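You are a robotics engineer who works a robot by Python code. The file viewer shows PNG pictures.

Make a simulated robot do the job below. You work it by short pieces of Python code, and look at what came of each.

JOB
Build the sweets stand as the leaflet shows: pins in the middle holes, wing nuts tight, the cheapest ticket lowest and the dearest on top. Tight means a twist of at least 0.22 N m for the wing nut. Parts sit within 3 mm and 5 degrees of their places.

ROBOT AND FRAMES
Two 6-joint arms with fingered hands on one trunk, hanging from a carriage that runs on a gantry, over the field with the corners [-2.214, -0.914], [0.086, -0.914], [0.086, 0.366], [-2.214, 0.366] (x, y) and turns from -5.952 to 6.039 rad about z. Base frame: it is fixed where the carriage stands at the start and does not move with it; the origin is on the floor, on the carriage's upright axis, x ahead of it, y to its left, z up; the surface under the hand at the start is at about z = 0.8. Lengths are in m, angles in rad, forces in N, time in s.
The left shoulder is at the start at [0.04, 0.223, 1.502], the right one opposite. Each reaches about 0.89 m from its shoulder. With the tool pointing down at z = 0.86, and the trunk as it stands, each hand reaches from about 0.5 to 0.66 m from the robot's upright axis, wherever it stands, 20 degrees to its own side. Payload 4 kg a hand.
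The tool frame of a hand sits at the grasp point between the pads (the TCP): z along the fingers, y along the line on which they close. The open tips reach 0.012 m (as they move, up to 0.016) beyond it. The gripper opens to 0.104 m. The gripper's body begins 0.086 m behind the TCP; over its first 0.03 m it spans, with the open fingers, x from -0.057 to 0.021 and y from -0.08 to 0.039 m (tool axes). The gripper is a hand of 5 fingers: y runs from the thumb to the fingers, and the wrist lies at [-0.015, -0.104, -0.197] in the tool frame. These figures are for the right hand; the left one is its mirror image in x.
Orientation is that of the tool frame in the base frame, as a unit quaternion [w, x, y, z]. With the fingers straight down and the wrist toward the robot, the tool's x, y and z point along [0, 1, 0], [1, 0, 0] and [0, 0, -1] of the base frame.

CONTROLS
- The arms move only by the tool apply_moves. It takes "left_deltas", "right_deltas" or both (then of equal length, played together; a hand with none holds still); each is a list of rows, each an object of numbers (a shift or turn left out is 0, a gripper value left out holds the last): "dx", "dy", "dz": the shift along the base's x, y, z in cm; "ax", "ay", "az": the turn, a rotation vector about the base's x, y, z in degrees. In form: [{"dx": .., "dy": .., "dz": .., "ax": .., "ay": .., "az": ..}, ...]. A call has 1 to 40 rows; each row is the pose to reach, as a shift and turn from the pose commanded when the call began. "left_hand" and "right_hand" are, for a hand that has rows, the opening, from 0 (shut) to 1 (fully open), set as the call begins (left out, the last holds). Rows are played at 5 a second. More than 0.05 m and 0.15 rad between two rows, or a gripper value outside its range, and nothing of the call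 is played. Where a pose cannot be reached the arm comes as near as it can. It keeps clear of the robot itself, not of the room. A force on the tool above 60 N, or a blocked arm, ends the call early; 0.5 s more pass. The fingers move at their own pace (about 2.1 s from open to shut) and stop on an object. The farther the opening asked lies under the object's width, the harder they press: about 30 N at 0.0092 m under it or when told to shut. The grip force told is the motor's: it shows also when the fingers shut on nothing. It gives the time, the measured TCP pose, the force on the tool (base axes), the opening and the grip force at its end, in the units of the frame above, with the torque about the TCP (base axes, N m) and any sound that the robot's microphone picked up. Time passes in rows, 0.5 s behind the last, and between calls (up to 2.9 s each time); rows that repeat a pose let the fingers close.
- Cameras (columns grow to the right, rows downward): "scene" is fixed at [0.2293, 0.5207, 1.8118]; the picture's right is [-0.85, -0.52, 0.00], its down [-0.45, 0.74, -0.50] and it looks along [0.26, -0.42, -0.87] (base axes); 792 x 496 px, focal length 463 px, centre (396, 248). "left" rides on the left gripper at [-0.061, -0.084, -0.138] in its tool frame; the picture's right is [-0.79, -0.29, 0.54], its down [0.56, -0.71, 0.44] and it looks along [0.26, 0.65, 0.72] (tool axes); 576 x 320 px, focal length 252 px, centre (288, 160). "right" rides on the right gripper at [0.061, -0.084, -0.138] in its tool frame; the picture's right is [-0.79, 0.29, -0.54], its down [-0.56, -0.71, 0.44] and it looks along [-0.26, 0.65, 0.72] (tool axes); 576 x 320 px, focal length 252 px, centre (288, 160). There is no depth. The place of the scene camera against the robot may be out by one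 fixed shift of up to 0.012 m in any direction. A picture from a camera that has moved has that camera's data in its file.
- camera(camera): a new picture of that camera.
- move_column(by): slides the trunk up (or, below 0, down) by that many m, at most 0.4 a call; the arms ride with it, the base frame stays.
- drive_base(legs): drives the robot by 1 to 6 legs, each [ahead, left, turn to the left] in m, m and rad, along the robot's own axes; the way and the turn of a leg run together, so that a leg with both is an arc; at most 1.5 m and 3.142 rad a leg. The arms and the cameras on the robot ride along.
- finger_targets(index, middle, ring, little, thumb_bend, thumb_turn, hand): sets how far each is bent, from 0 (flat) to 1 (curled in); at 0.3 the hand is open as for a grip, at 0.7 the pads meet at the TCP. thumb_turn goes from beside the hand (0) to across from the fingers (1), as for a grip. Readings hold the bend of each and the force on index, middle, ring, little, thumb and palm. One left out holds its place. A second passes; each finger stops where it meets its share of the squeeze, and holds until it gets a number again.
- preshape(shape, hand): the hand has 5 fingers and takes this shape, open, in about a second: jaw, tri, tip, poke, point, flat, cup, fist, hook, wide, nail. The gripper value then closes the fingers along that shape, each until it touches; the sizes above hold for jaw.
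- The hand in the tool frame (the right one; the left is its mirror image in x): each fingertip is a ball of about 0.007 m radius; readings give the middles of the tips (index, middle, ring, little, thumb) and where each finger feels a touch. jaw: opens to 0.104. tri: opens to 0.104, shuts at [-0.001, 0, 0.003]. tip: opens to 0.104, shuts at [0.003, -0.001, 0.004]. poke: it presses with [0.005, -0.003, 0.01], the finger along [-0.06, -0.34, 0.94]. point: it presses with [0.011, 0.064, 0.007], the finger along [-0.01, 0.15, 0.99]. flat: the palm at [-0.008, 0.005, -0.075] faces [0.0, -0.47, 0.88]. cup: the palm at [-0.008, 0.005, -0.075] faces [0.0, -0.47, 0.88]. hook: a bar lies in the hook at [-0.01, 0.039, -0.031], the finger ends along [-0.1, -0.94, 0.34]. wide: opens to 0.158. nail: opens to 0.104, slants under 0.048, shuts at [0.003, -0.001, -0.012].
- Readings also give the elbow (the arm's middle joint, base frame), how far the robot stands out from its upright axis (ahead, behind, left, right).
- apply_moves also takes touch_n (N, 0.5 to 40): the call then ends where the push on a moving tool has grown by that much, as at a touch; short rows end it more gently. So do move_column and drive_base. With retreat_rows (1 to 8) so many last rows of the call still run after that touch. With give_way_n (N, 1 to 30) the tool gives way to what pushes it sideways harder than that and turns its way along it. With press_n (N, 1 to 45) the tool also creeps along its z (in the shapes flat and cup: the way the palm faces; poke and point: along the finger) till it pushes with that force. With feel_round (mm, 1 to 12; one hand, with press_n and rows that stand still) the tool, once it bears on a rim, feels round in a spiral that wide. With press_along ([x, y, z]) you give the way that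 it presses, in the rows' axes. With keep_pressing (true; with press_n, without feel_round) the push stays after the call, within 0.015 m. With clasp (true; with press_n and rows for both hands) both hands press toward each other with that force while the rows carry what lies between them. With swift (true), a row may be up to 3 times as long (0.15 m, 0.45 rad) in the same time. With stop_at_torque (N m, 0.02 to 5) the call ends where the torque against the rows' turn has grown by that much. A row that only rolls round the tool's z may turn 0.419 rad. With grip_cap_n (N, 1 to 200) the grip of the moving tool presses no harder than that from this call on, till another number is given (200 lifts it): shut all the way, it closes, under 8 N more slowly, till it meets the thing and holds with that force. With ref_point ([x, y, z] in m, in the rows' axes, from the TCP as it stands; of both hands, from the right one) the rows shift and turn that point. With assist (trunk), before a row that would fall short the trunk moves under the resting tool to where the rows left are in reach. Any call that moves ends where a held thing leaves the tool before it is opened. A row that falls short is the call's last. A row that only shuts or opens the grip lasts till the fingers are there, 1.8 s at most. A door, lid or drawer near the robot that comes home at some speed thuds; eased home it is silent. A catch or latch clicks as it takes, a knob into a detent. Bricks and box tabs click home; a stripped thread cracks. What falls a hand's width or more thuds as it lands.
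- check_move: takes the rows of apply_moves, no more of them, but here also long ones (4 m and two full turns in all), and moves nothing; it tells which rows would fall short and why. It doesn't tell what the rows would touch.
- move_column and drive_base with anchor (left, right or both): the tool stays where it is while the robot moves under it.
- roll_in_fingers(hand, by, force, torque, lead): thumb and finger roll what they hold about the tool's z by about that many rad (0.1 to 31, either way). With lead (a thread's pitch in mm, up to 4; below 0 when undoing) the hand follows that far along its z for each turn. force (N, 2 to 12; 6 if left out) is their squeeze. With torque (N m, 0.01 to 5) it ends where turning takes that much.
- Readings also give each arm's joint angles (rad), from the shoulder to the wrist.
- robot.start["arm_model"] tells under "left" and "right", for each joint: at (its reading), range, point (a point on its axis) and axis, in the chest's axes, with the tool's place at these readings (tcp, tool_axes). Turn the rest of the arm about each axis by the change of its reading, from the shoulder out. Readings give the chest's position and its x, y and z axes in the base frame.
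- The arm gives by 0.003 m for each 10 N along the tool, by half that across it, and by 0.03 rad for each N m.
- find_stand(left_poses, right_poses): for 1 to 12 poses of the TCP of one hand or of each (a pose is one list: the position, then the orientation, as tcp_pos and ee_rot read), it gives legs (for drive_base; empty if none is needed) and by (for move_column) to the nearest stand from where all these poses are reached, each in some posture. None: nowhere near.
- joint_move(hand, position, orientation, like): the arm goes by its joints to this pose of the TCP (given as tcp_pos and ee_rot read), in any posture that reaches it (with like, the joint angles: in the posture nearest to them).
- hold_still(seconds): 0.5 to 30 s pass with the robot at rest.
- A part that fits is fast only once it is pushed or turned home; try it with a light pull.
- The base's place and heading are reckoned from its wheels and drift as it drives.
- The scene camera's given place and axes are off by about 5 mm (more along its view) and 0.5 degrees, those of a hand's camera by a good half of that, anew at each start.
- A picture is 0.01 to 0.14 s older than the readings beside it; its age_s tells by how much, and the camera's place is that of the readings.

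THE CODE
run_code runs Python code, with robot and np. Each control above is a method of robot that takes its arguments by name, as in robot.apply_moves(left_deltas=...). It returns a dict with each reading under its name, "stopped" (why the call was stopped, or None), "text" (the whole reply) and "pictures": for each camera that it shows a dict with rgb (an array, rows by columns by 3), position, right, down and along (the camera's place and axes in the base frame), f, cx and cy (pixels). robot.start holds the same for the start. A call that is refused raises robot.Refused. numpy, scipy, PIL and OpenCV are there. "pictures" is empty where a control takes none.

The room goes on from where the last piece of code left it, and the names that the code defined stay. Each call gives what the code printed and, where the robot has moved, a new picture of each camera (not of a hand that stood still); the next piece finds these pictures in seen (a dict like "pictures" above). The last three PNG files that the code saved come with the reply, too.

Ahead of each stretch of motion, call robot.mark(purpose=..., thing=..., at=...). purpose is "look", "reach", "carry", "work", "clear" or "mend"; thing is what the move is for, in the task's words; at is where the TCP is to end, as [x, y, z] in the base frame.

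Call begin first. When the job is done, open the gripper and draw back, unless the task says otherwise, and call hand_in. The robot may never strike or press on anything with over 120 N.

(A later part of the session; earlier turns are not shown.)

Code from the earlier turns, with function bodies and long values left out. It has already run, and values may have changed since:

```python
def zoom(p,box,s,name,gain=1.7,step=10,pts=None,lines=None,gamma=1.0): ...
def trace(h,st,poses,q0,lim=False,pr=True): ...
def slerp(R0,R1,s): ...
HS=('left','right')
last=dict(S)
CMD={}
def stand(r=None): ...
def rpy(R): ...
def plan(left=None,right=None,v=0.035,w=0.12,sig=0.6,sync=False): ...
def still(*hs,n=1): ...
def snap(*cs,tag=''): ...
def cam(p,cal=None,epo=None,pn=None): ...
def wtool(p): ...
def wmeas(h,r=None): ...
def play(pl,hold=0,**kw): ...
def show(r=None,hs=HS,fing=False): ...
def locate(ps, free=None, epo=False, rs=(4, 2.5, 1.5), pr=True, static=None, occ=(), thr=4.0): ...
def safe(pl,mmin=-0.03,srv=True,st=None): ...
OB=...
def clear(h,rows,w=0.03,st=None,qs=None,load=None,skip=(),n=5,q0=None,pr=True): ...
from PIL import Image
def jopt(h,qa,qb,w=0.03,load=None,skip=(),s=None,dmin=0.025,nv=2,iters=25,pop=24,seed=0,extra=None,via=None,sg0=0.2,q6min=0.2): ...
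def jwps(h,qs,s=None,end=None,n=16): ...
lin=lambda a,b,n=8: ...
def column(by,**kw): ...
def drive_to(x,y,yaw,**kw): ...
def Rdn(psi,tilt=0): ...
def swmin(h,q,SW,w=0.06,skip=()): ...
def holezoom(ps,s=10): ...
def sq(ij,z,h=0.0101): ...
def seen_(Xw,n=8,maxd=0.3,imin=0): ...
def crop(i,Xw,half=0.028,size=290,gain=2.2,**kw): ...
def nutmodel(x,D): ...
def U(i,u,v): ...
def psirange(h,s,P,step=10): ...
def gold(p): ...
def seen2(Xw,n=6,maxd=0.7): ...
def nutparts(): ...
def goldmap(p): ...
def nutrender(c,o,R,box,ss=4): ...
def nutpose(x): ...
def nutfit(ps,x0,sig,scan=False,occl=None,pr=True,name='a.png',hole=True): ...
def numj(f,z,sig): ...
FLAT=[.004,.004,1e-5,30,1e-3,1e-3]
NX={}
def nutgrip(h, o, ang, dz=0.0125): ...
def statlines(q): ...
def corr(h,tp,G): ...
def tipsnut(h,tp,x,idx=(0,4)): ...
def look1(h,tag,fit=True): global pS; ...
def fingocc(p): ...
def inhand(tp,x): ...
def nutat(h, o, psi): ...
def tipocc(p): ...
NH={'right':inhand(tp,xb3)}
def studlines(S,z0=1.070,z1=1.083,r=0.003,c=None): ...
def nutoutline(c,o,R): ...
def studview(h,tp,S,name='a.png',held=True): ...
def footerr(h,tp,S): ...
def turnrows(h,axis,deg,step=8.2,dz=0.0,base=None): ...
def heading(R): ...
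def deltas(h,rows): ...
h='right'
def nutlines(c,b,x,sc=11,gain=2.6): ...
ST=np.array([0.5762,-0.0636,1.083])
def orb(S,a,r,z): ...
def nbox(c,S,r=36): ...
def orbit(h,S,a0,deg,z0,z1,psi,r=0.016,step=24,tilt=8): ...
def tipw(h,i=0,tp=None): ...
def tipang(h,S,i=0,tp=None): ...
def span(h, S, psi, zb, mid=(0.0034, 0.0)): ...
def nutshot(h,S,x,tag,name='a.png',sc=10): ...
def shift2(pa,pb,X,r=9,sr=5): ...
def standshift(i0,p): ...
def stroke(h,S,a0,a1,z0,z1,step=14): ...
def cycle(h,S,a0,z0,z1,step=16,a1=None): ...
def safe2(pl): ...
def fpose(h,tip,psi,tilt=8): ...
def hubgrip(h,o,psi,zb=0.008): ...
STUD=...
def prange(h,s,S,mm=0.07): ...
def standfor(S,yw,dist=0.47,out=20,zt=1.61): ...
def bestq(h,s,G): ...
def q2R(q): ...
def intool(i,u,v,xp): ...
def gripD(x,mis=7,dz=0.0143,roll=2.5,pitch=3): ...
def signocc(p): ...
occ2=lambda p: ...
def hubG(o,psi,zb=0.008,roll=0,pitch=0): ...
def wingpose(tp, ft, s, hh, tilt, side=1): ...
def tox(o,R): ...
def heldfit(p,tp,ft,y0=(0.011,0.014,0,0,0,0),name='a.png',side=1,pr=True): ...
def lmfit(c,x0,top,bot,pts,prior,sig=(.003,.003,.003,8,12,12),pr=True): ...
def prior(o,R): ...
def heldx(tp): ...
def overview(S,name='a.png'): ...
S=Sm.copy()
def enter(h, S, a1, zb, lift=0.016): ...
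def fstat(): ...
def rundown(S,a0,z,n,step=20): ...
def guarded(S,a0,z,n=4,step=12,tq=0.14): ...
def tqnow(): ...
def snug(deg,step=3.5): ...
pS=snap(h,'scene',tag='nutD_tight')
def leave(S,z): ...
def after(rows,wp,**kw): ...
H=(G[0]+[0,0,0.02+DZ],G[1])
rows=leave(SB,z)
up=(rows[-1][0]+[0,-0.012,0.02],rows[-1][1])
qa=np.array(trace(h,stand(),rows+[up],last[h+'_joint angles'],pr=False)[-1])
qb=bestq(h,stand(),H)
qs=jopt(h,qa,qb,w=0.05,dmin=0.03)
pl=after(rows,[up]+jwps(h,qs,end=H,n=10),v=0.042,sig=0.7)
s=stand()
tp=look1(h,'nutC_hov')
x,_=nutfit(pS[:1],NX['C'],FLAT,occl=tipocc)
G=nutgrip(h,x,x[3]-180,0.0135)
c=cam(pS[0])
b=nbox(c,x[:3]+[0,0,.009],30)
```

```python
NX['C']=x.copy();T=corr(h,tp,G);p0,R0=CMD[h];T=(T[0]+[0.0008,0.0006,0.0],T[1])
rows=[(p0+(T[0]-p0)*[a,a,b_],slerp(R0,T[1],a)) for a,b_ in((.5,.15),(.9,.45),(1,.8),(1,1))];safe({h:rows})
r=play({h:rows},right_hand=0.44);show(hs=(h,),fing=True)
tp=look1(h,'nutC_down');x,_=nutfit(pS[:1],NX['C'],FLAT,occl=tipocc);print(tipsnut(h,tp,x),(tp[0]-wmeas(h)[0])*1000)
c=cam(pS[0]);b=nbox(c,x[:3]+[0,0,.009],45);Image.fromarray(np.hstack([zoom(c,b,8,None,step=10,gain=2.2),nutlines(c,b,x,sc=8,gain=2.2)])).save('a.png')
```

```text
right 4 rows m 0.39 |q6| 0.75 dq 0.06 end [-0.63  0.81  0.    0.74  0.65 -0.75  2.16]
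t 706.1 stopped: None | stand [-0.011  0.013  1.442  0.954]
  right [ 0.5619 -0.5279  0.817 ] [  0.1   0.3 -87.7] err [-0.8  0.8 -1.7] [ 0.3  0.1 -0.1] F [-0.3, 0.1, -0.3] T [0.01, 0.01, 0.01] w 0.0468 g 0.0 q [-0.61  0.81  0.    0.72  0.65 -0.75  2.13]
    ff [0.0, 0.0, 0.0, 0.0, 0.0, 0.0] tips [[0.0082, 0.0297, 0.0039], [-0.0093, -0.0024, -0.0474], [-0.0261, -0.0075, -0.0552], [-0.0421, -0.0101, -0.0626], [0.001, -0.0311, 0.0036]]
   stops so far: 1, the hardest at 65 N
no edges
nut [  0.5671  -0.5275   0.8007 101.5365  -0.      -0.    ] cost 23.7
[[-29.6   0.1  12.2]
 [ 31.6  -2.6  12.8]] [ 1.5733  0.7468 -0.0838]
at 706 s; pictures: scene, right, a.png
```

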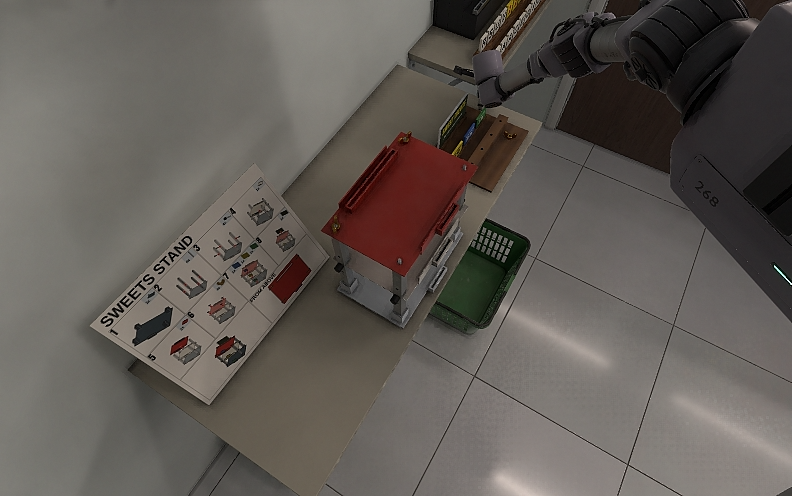

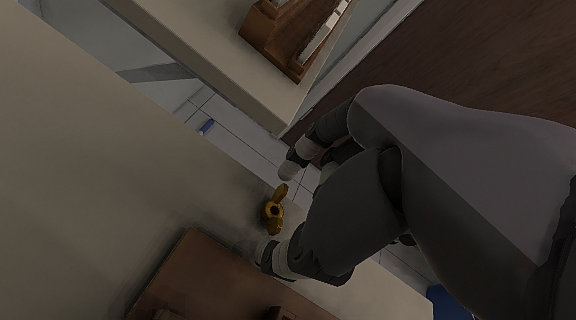

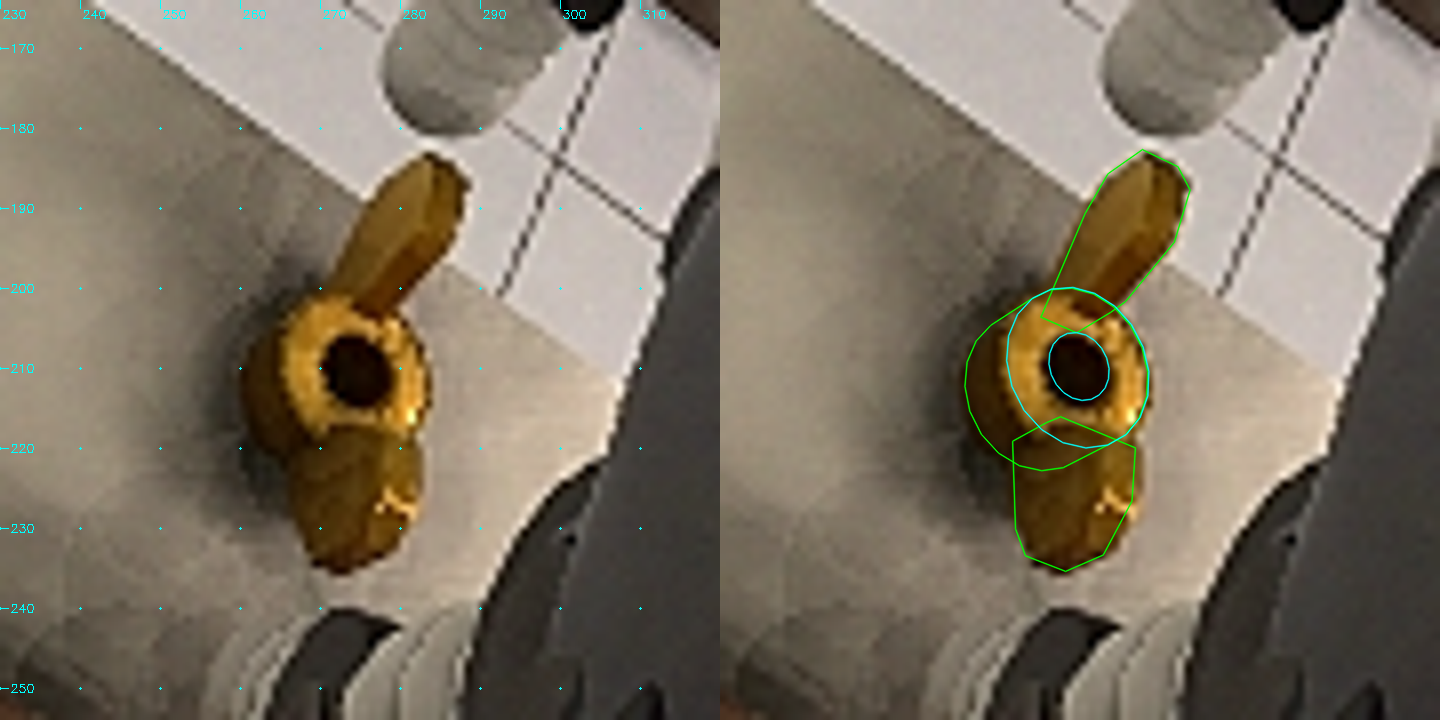

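```python
r=play(still(h,n=4),right_hand=0.23,grip_cap_n=8);show(hs=(h,),fing=True);print(last.get(h+'_touch'))
tp=look1(h,'nutC_shut');x,_=nutfit(pS[:1],x,FLAT,occl=tipocc);print(tipsnut(h,tp,x));NH[h]=inhand(tp,x);print(NH[h])
c=cam(pS[0]);b=nbox(c,x[:3]+[0,0,.009],45);Image.fromarray(np.hstack([zoom(c,b,8,None,step=10,gain=2.2),nutlines(c,b,x,sc=8,gain=2.2)])).save('a.png')
```

```text
t 707.8 stopped: None | stand [-0.011  0.013  1.442  0.954]
  right [ 0.5622 -0.5277  0.8171] [  0.2   0.3 -87.8] err [-0.5  1.  -1.6] [ 0.3 -0.  -0.2] F [-1.0, -0.6, -0.3] T [0.0, 0.02, 0.0] w 0.0334 g 7.4 q [-0.61  0.81  0.    0.72  0.65 -0.75  2.13]
    ff [6.4, 0.0, 0.0, 0.0, 6.4, 0.0] tips [[0.0075, 0.0218, 0.0048], [-0.0105, -0.003, -0.0575], [-0.0275, -0.0065, -0.0648], [-0.0421, -0.0089, -0.0696], [-0.0008, -0.0238, 0.0033]]
   stops so far: 1, the hardest at 65 N
[[0.0063, 0.0175, 0.0039], None, None, None, [0.0004, -0.0183, 0.0032]]
no edges
nut [  0.5662  -0.5266   0.8007 103.9511  -0.      -0.    ] cost 24.8
[[-22.5  -0.5  11.4]
 [ 23.8  -1.6  13.2]]
(array([ 0.0024, -0.0001,  0.0163]), array([[-0.2033, -0.9791,  0.0039],
       [-0.9791,  0.2032, -0.0055],
       [ 0.0046, -0.005 , -1.    ]]))
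at 708 s; pictures: scene, right, a.png
```

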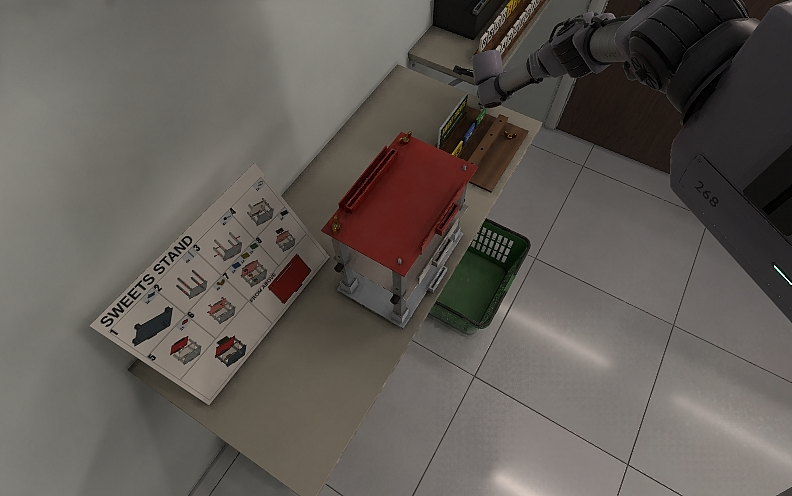

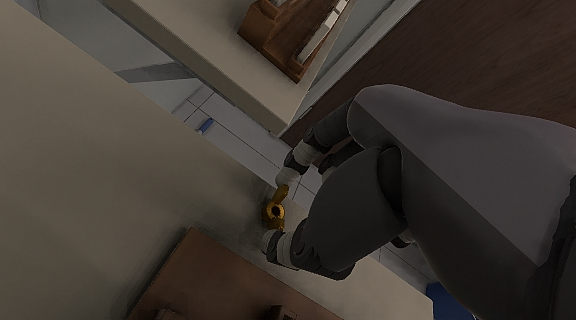

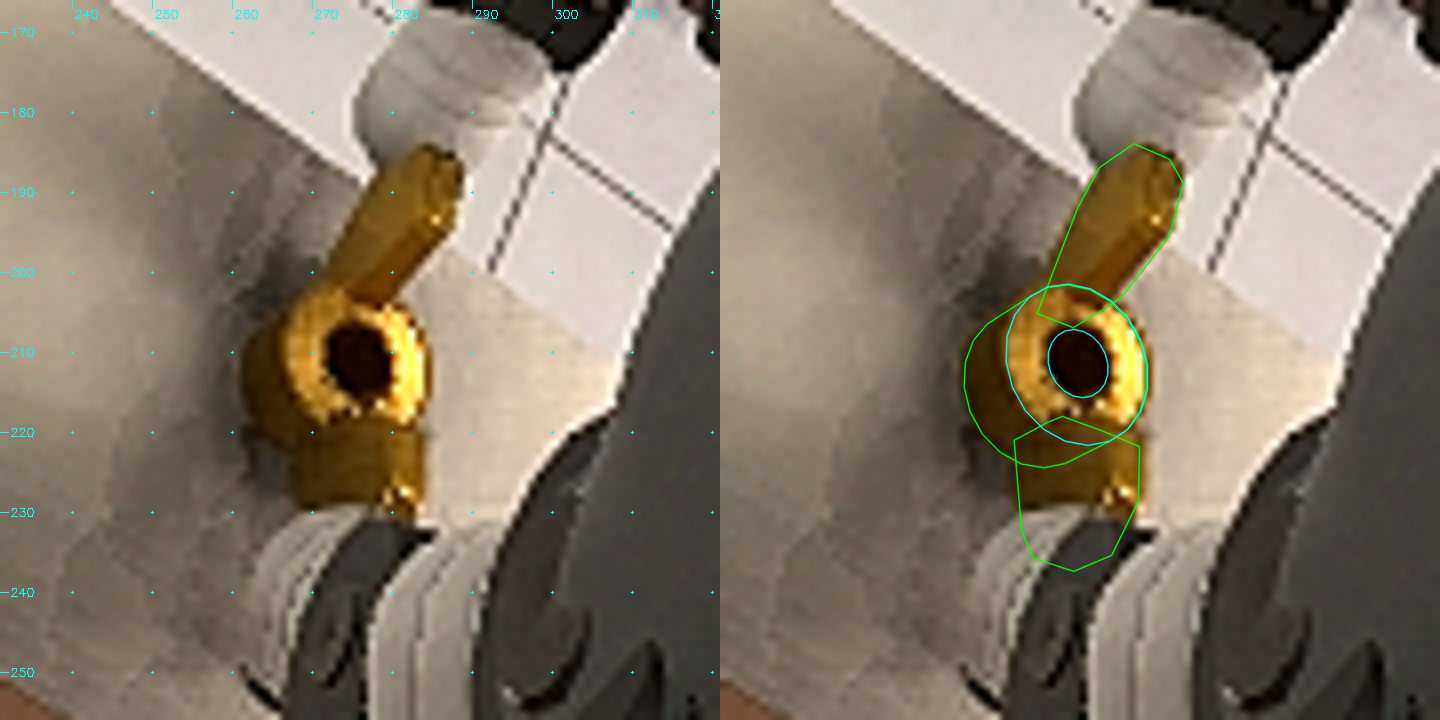

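```python
S=STUD['NL'].copy();robot.mark(purpose='carry',thing='wing nut',at=list(S+[0,0,0.01]))
p0,R0=CMD[h];r=play({h:[(p0+[0,0,d],R0) for d in(.005,.013,.02)]});print(r['stopped'],fstat())
if not r['stopped']:
    r=column(1.621-stand()[2]);s2=np.array([-0.151,0.013,1.621,stand()[3]])
    print([round(swmin(k,last[k+'_joint angles'],lin(stand(),s2,5),0.03),3) for k in HS],prange(h,s2,S))
    if not r['stopped']:
        r=drive_to(s2[0],s2[1],s2[3]);print(fstat())
        pS=snap(h,'scene',tag='atNL')
        try:locate(pS[:1],epo=True,rs=(9,5,2.5,1.5))
        except Exception as e:print(e)
        zoom(cam(pS[0]),(0,0,400,320),3,'a.png',step=0,gain=2,lines=statlines(pS[0]));
```

```text
None ff 6.4 6.3 Tz -0.01 w 0.0334
t 711.5 stopped: None | stand [-0.011  0.012  1.62   0.954]
  left [0.1624 0.723  1.2881] [-13.9  47.7 134.7] err [ 2.9  1.8 -1.8] [ 0.   0.3 -0.4] F [-0.1, 0.3, 0.0] T [-0.01, 0.02, 0.01] w 0.0657 g 0.1 q [ 0.88  0.13  0.    1.04  0.3  -1.77  1.56]
  right [ 0.5631 -0.527   1.0164] [  0.2   0.3 -87.8] err [ 0.4  1.7 -1.3] [ 0.3 -0.  -0.2] F [0.5, 0.7, 0.4] T [0.01, -0.02, 0.0] w 0.0332 g 8.2 q [-0.76  0.87  0.    0.89  0.7  -0.78  2.24]
   stops so far: 1, the hardest at 65 N
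[np.float64(0.133), np.float64(0.124)] (-85, 174, np.float64(0.21))
t 713.1 stopped: None | stand [-0.151  0.012  1.619  0.954]
  left [0.0255 0.7241 1.2883] [-13.8  47.8 134.9] err [0. 0. 0.] [0. 0. 0.] F [-0.7, -0.1, 0.0] T [-0.02, 0.01, 0.01] w 0.0657 g 0.2 q [ 0.88  0.13  0.    1.04  0.3  -1.77  1.56]
  right [ 0.4255 -0.5254  1.0157] [  0.4   0.3 -87.8] err [0. 0. 0.] [0. 0. 0.] F [-0.2, 0.0, 0.7] T [-0.02, 0.01, -0.01] w 0.0331 g 8.1 q [-0.76  0.87  0.    0.89  0.7  -0.78  2.25]
   stops so far: 1, the hardest at 65 N
ff 6.5 6.5 Tz -0.01 w 0.0331
epo [ 0.0034  0.0011 -0.002 ] r/TR:29(0.09)
at 713 s; pictures: scene, right, left, a.png
```

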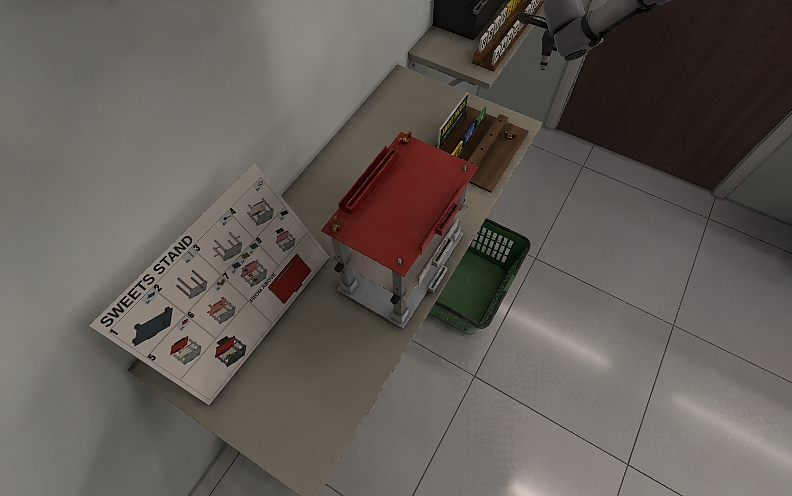

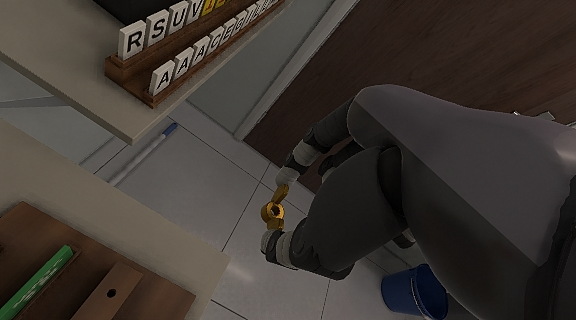

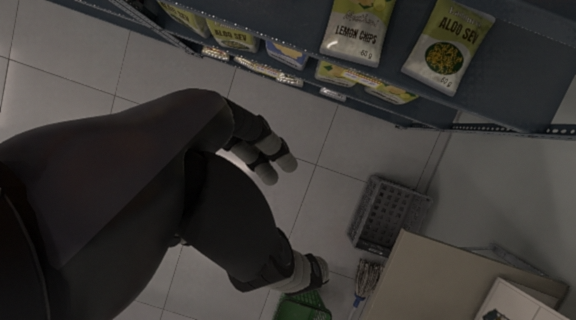

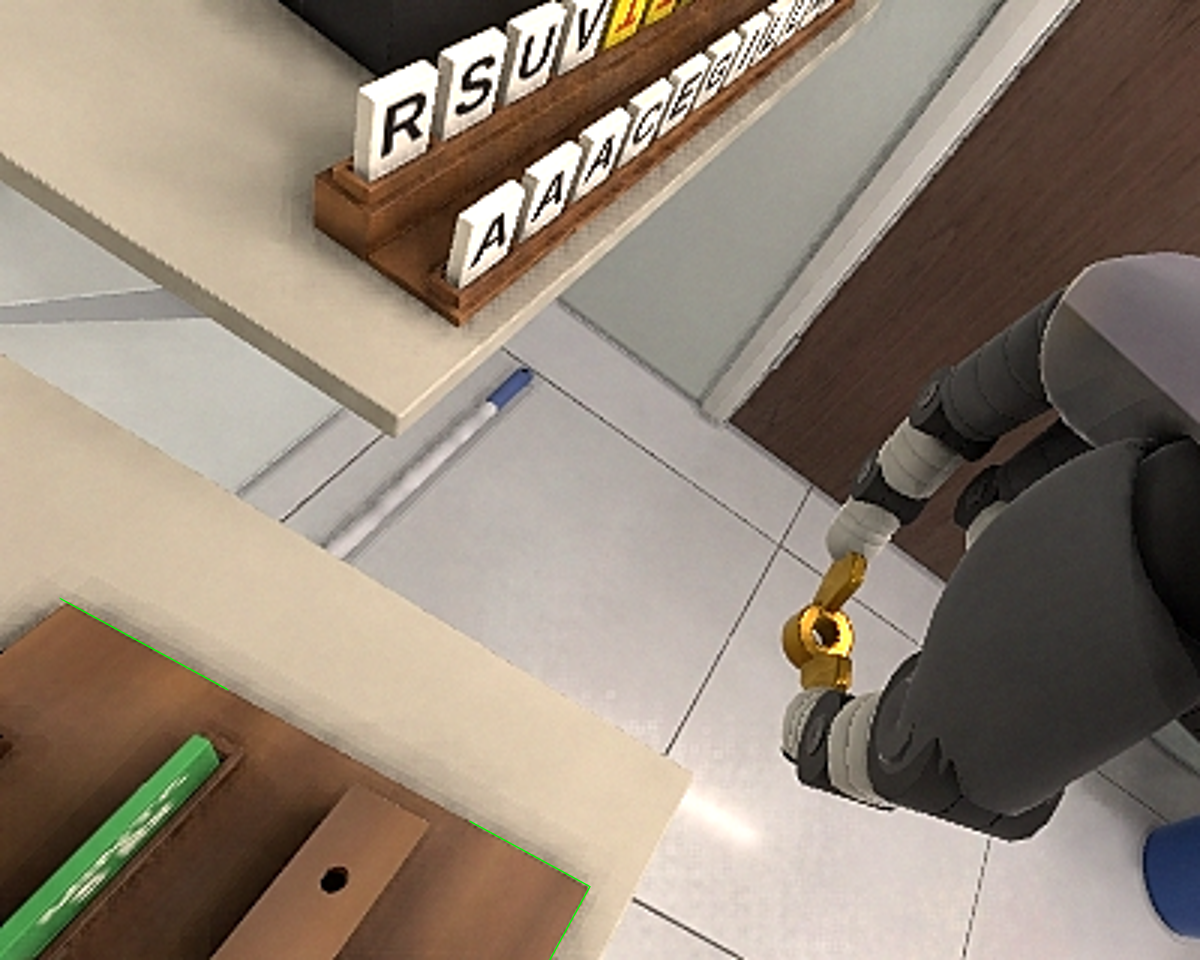

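```python
CMD[h]=wmeas(h);PSP=112
H=nutat(h,S+[0,0,0.009],PSP);up=(H[0]+[0,0,0.022],H[1])
LOAD=(np.array([NH[h][0]+NH[h][1]@[a,0,z_] for a,z_ in((0,.006),(.013,.013),(-.013,.013))]),np.array([.008,.006,.006]))
qa=np.array(last[h+'_joint angles']);qb=bestq(h,stand(),up);print(np.round(qb,2))
def upright(Q,ps_):return 3*sum(max(0,0.93+R[2,2]) for _,R in ps_)*1.0
def level(Q,ps_):return 2*sum((1+R[2,2]) for _,R in ps_)
qs=jopt(h,qa,qb,w=0.033,load=LOAD,dmin=0.035,extra=level,nv=3,iters=30)
W=jwps(h,qs,end=up,n=12);pl=plan(right=W+[(H[0],H[1],0.012)],v=0.042,w=0.14,sig=0.7);safe(pl);clear(h,pl[h],w=0.033,load=LOAD)
print([(np.round(p,2).tolist(),np.round(rpy(R)).tolist()) for p,R in pl[h][::3]])
```

```text
[ 0.22  0.53  0.    1.51  1.08 -1.4  -1.03]
  jopt right cost 1.48 len 0.95 rot 3.49 slack 0.000 margin 0.39
  right 31 rows m 0.40 |q6| 0.50 dq 0.15 end [ 0.22  0.51  0.    1.44  1.06 -1.37 -1.09]
  clear right post-11-load0 7mm@30; post-11-hand0 17mm@30; redT-load0 20mm@30; redT-hand0 27mm@30; redTl-hand24 33mm@30
[([0.43, -0.52, 1.02], [0.0, 0.0, -87.0]), ([0.5, -0.49, 1.03], [0.0, 2.0, -68.0]), ([0.58, -0.43, 1.05], [-0.0, 2.0, -44.0]), ([0.64, -0.33, 1.08], [-1.0, 2.0, -21.0]), ([0.67, -0.21, 1.11], [-2.0, 3.0, -1.0]), ([0.66, -0.09, 1.14], [-0.0, 3.0, 20.0]), ([0.64, 0.02, 1.17], [1.0, 1.0, 43.0]), ([0.58, 0.1, 1.16], [0.0, 2.0, 67.0]), ([0.51, 0.15, 1.14], [0.0, 2.0, 91.0]), ([0.44, 0.19, 1.12], [0.0, 0.0, 111.0]), ([0.44, 0.19, 1.11], [0.0, 0.0, 112.0])]
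at 713 s; pictures: scene
```

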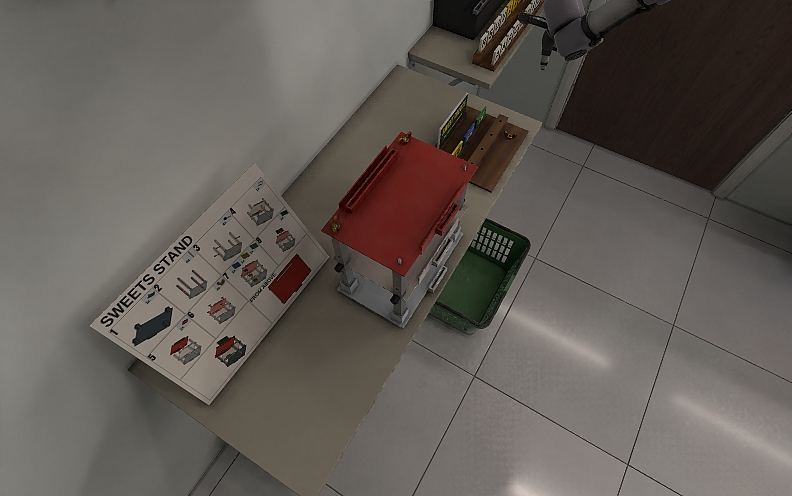

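```python
p0,R0=CMD[h]
def arcwp(bul,pw=1.0,zm=1.135):
    W=[]
    for t in np.linspace(0,1,9)[1:-1]:
        p=p0+(up[0]-p0)*t;p[0]+=bul*np.sin(np.pi*t**0.8);p[2]=p0[2]+(zm-p0[2])*min(1,t/0.52)**1.3 if t<0.8 else (zm+up[0][2])/2
        W.append((p,Rdn(-87.8+(PSP+87.8)*t**pw)))
    return W
for bul in(0.06,0.09,0.12,0.15):
    pl=plan(right=arcwp(bul)+[up,(H[0],H[1],0.012)],v=0.042,w=0.14,sig=0.7)
    try:safe(pl,mmin=0.08);print(bul,'ok');clear(h,pl[h],w=0.033,load=LOAD,skip=('post-11',));break
    except Exception as e:print(bul,e)
```

```text
right 30 rows m -0.18 |q6| 0.07 dq 0.88 end [ 0.26  0.6   0.    1.02 -1.9   1.26  1.67]
right hand would fall short: row 10, 11, 12, 13, 14, 15, 16, 17, 18, 19, 20 (row 10: joint 1 at its end (1 is at the shoulder); short by 0.031 m and 0.14 rad; another posture of the arm reaches the last pose; with assist the robot looks for a place from which the rows are in reach)
right fingertips at the last pose, as now bent (base frame): [[0.423, 0.205, 1.104], [0.448, 0.19, 1.166], [0.464, 0.
0.06 path not safe
  right 30 rows m -0.19 |q6| 0.10 dq 0.73 end [ 0.26  0.6   0.    1.02 -1.9   1.26  1.67]
right hand would fall short: row 11, 12, 13, 14, 15, 16, 17, 18, 19 (row 11: joint 1 at its end (1 is at the shoulder); short by 0.027 m and 0.122 rad; another posture of the arm reaches the last pose; with assist the robot looks for a place from which the rows are in reach)
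right fingertips at the last pose, as now bent (base frame): [[0.423, 0.205, 1.104], [0.448, 0.19, 1.166], [0.464, 0.195, 1.
0.09 path not safe
  right 30 rows m -0.08 |q6| 0.10 dq 0.67 end [ 0.26  0.6   0.    1.02 -1.9   1.26  1.67]
right hand would fall short: row 12, 13, 14, 15, 16, 17, 18 (row 12: joint 1 at its end (1 is at the shoulder); short by 0.009 m and 0.035 rad; another posture of the arm reaches the last pose; with assist the robot looks for a place from which the rows are in reach)
right fingertips at the last pose, as now bent (base frame): [[0.423, 0.205, 1.104], [0.448, 0.19, 1.166], [0.464, 0.195, 1.173], [0
0.12 path not safe
  right 30 rows m 0.07 |q6| 0.18 dq 0.62 end [ 0.22  0.51  0.    1.44  1.06 -1.37 -1.09]
right hand would fall short: row 14 (row 14: joint 1 at its end (1 is at the shoulder); short by 0.011 m and 0.052 rad; another posture of the arm reaches the last pose; with assist the robot looks for a place from which the rows are in reach)
right fingertips at the last pose, as now bent (base frame): [[0.423, 0.205, 1.104], [0.448, 0.19, 1.166], [0.464, 0.195, 1.173], [0.48, 0.198, 1.179], [0.4
0.15 path not safe
at 713 s; pictures: scene
```

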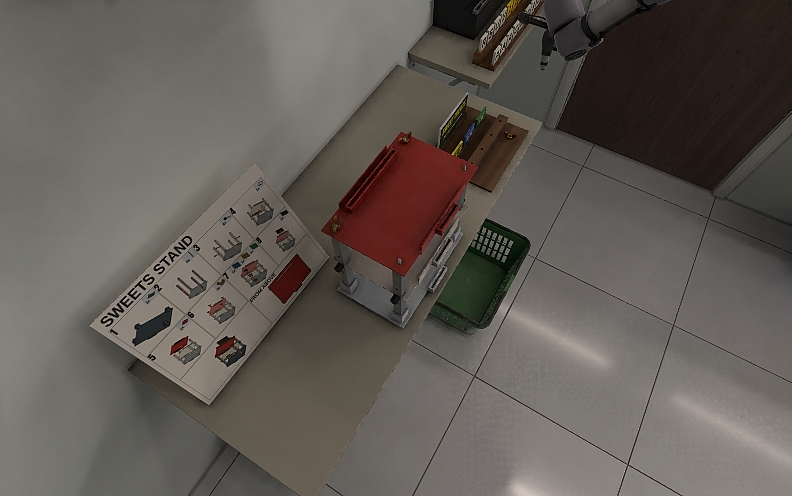

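```python
pl=plan(right=W+[(H[0],H[1],0.012)],v=0.042,w=0.14,sig=0.7);safe(pl)
r=play(pl);show(hs=(h,),fing=True)
pS=snap(h,'scene',tag='nutC_over');locate(pS[:1],epo=True,rs=(7,4,2.5,1.5));tp=wtool(pS[0]);c=cam(pS[0]);b=overview(S)
```

```text
right 31 rows m 0.40 |q6| 0.50 dq 0.15 end [ 0.22  0.51  0.    1.44  1.06 -1.37 -1.09]
t 719.7 stopped: None | stand [-0.149  0.012  1.619  0.954]
  right [0.4415 0.1889 1.108 ] [  0.2  -0.2 111.8] err [ 0.1 -0.8 -0.3] [ 0.4  0.2 -0.2] F [0.5, -0.4, -1.0] T [0.04, 0.04, -0.02] w 0.0331 g 8.0 q [ 0.2   0.51  0.    1.46  1.06 -1.36 -1.08]
    ff [6.3, 0.0, 0.1, 0.1, 6.3, 0.1] tips [[0.0075, 0.0218, 0.0048], [-0.0096, -0.0026, -0.0584], [-0.0274, -0.0038, -0.0648], [-0.0419, -0.0069, -0.071], [0.0004, -0.0237, 0.0037]]
   stops so far: 1, the hardest at 65 N
epo [ 0.0021  0.0008 -0.0018] r/TT:32(0.07)
foot-stud [-1.8 -0.4  7.9]
at 720 s; pictures: scene, right, a.png
```

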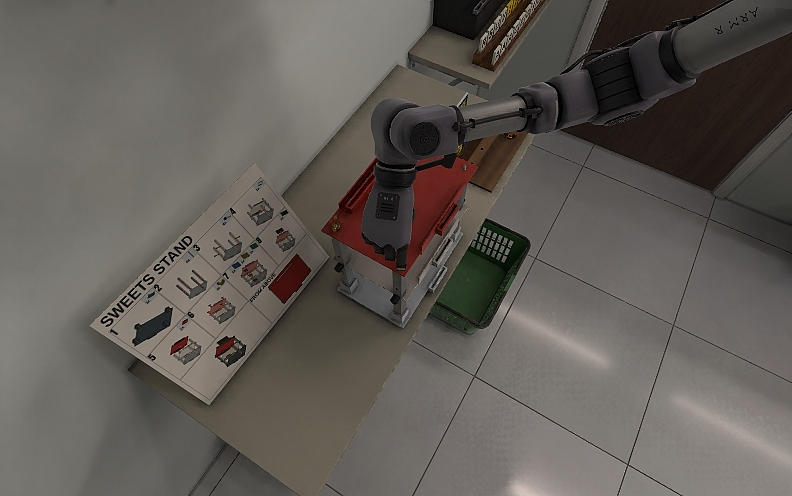

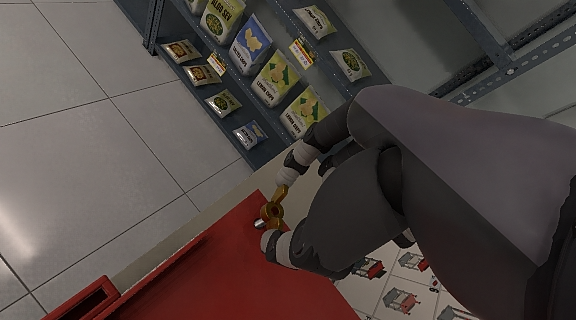

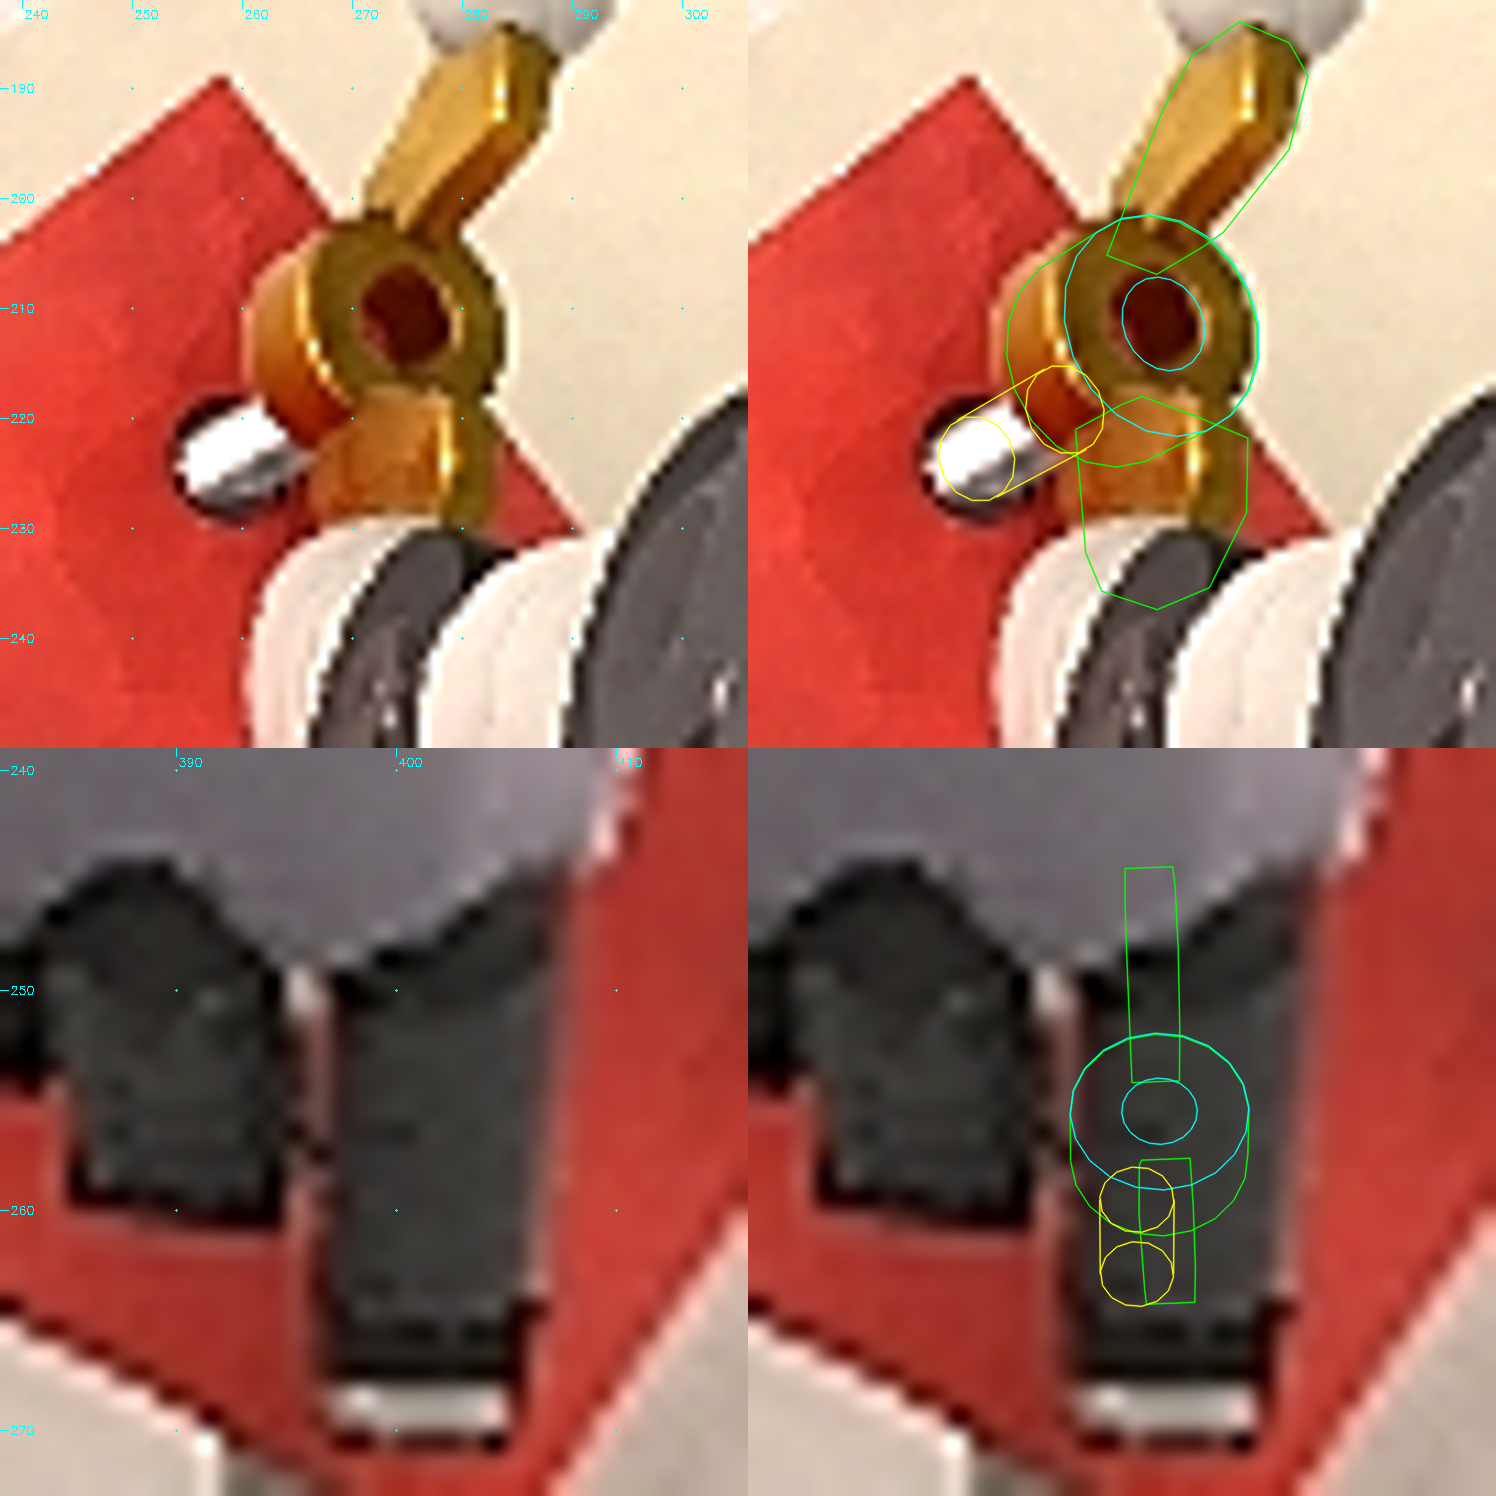

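```python
NH[h]=(NH[h][0]+[0.0004,-0.0002,0],NH[h][1])
e=footerr(h,tp,S);print(e*1000);p0,R0=CMD[h];T=(p0+[-e[0]*0.75,-e[1]*0.75,-0.0048],R0)
r=play({h:[(p0+(T[0]-p0)*[.8,.8,.55],R0),T]});tp=look1(h,'nutC_over2');c=cam(pS[0]);b=overview(S)
```

```text
[-2.124  -0.7616  7.9505]
foot-stud [ 0.1 -0.1  3.3]
at 721 s; pictures: scene, right, a.png
```

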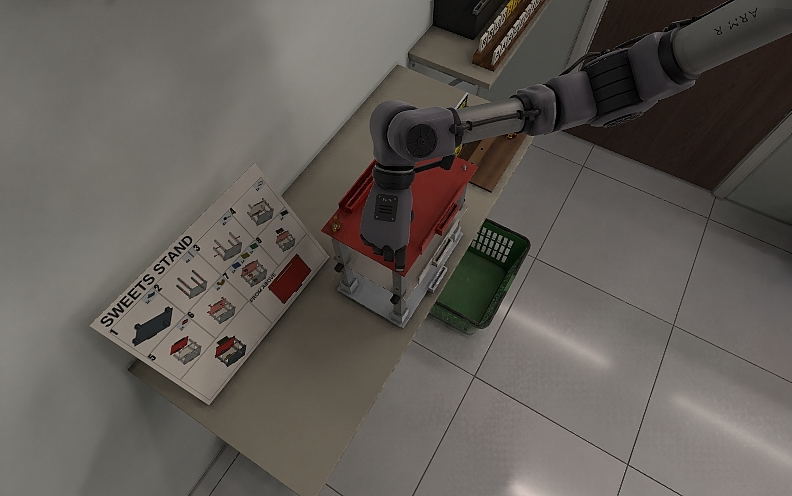

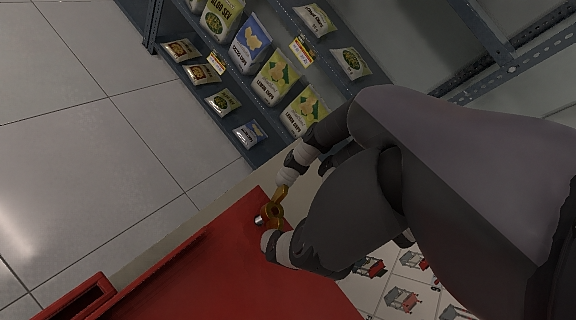

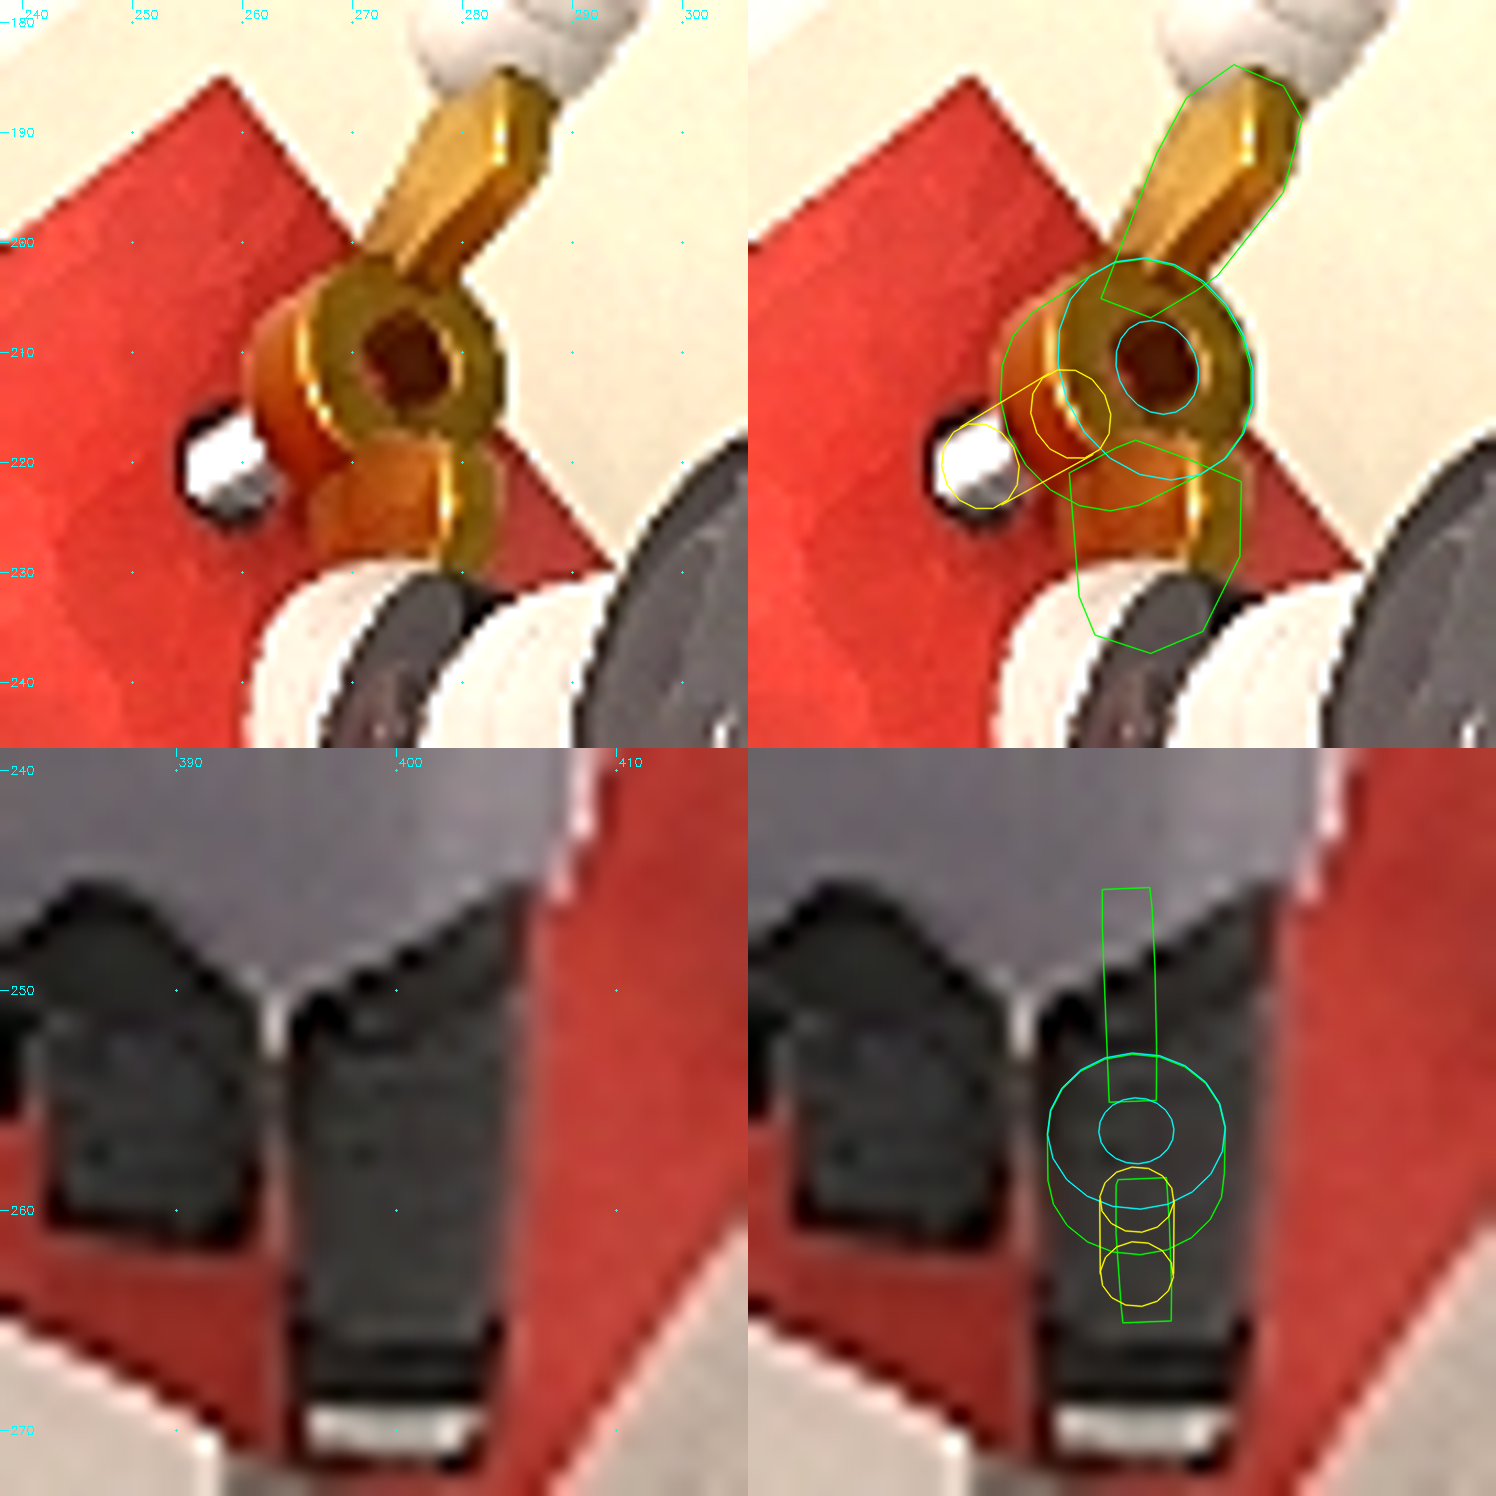

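```python
z0=wmeas(h)[0][2];p0,R0=CMD[h]
rows=[(p0+np.array([dx,dy,dz])/1000,R0) for dx,dy,dz in((0,0,-1),(-.1,0,-1.8),(-.3,.2,-2),(-.5,-.1,-2),(-.2,-.4,-2),(0,-.1,-2),(-.2,0,-2),(-.2,0,-2),(-.2,0,-2))]
r=play({h:rows},press_n=2.5,press_along=[0,0,-1]);show(hs=(h,),fing=True);print('sank',(z0-wmeas(h)[0][2])*1000,last.get(h+'_touch'))
tp=look1(h,'nutC_on');c=cam(pS[0]);b=overview(S)
```

```text
t 722.8 stopped: None | stand [-0.149  0.012  1.619  0.954]
  right [0.4422 0.1899 1.0932] [  0.1  -0.1 111.7] err [0. 0. 0.] [0. 0. 0.] F [0.1, 0.3, 0.5] T [0.0, 0.04, -0.03] w 0.0331 g 8.4 q [ 0.22  0.49  0.    1.4   1.06 -1.34 -1.12]
    ff [6.5, 0.0, 0.1, 0.0, 6.7, 0.0] tips [[0.0075, 0.0218, 0.0048], [-0.0096, -0.0026, -0.0584], [-0.0274, -0.0038, -0.0648], [-0.0419, -0.0069, -0.071], [0.0004, -0.0237, 0.0037]]
   stops so far: 1, the hardest at 65 N
sank 9.500000000000064 [[0.0067, 0.0171, 0.0036], None, None, None, [0.0016, -0.0183, 0.0026]]
foot-stud [ 0.2 -0.5 -6.6]
at 723 s; pictures: scene, right, a.png
```

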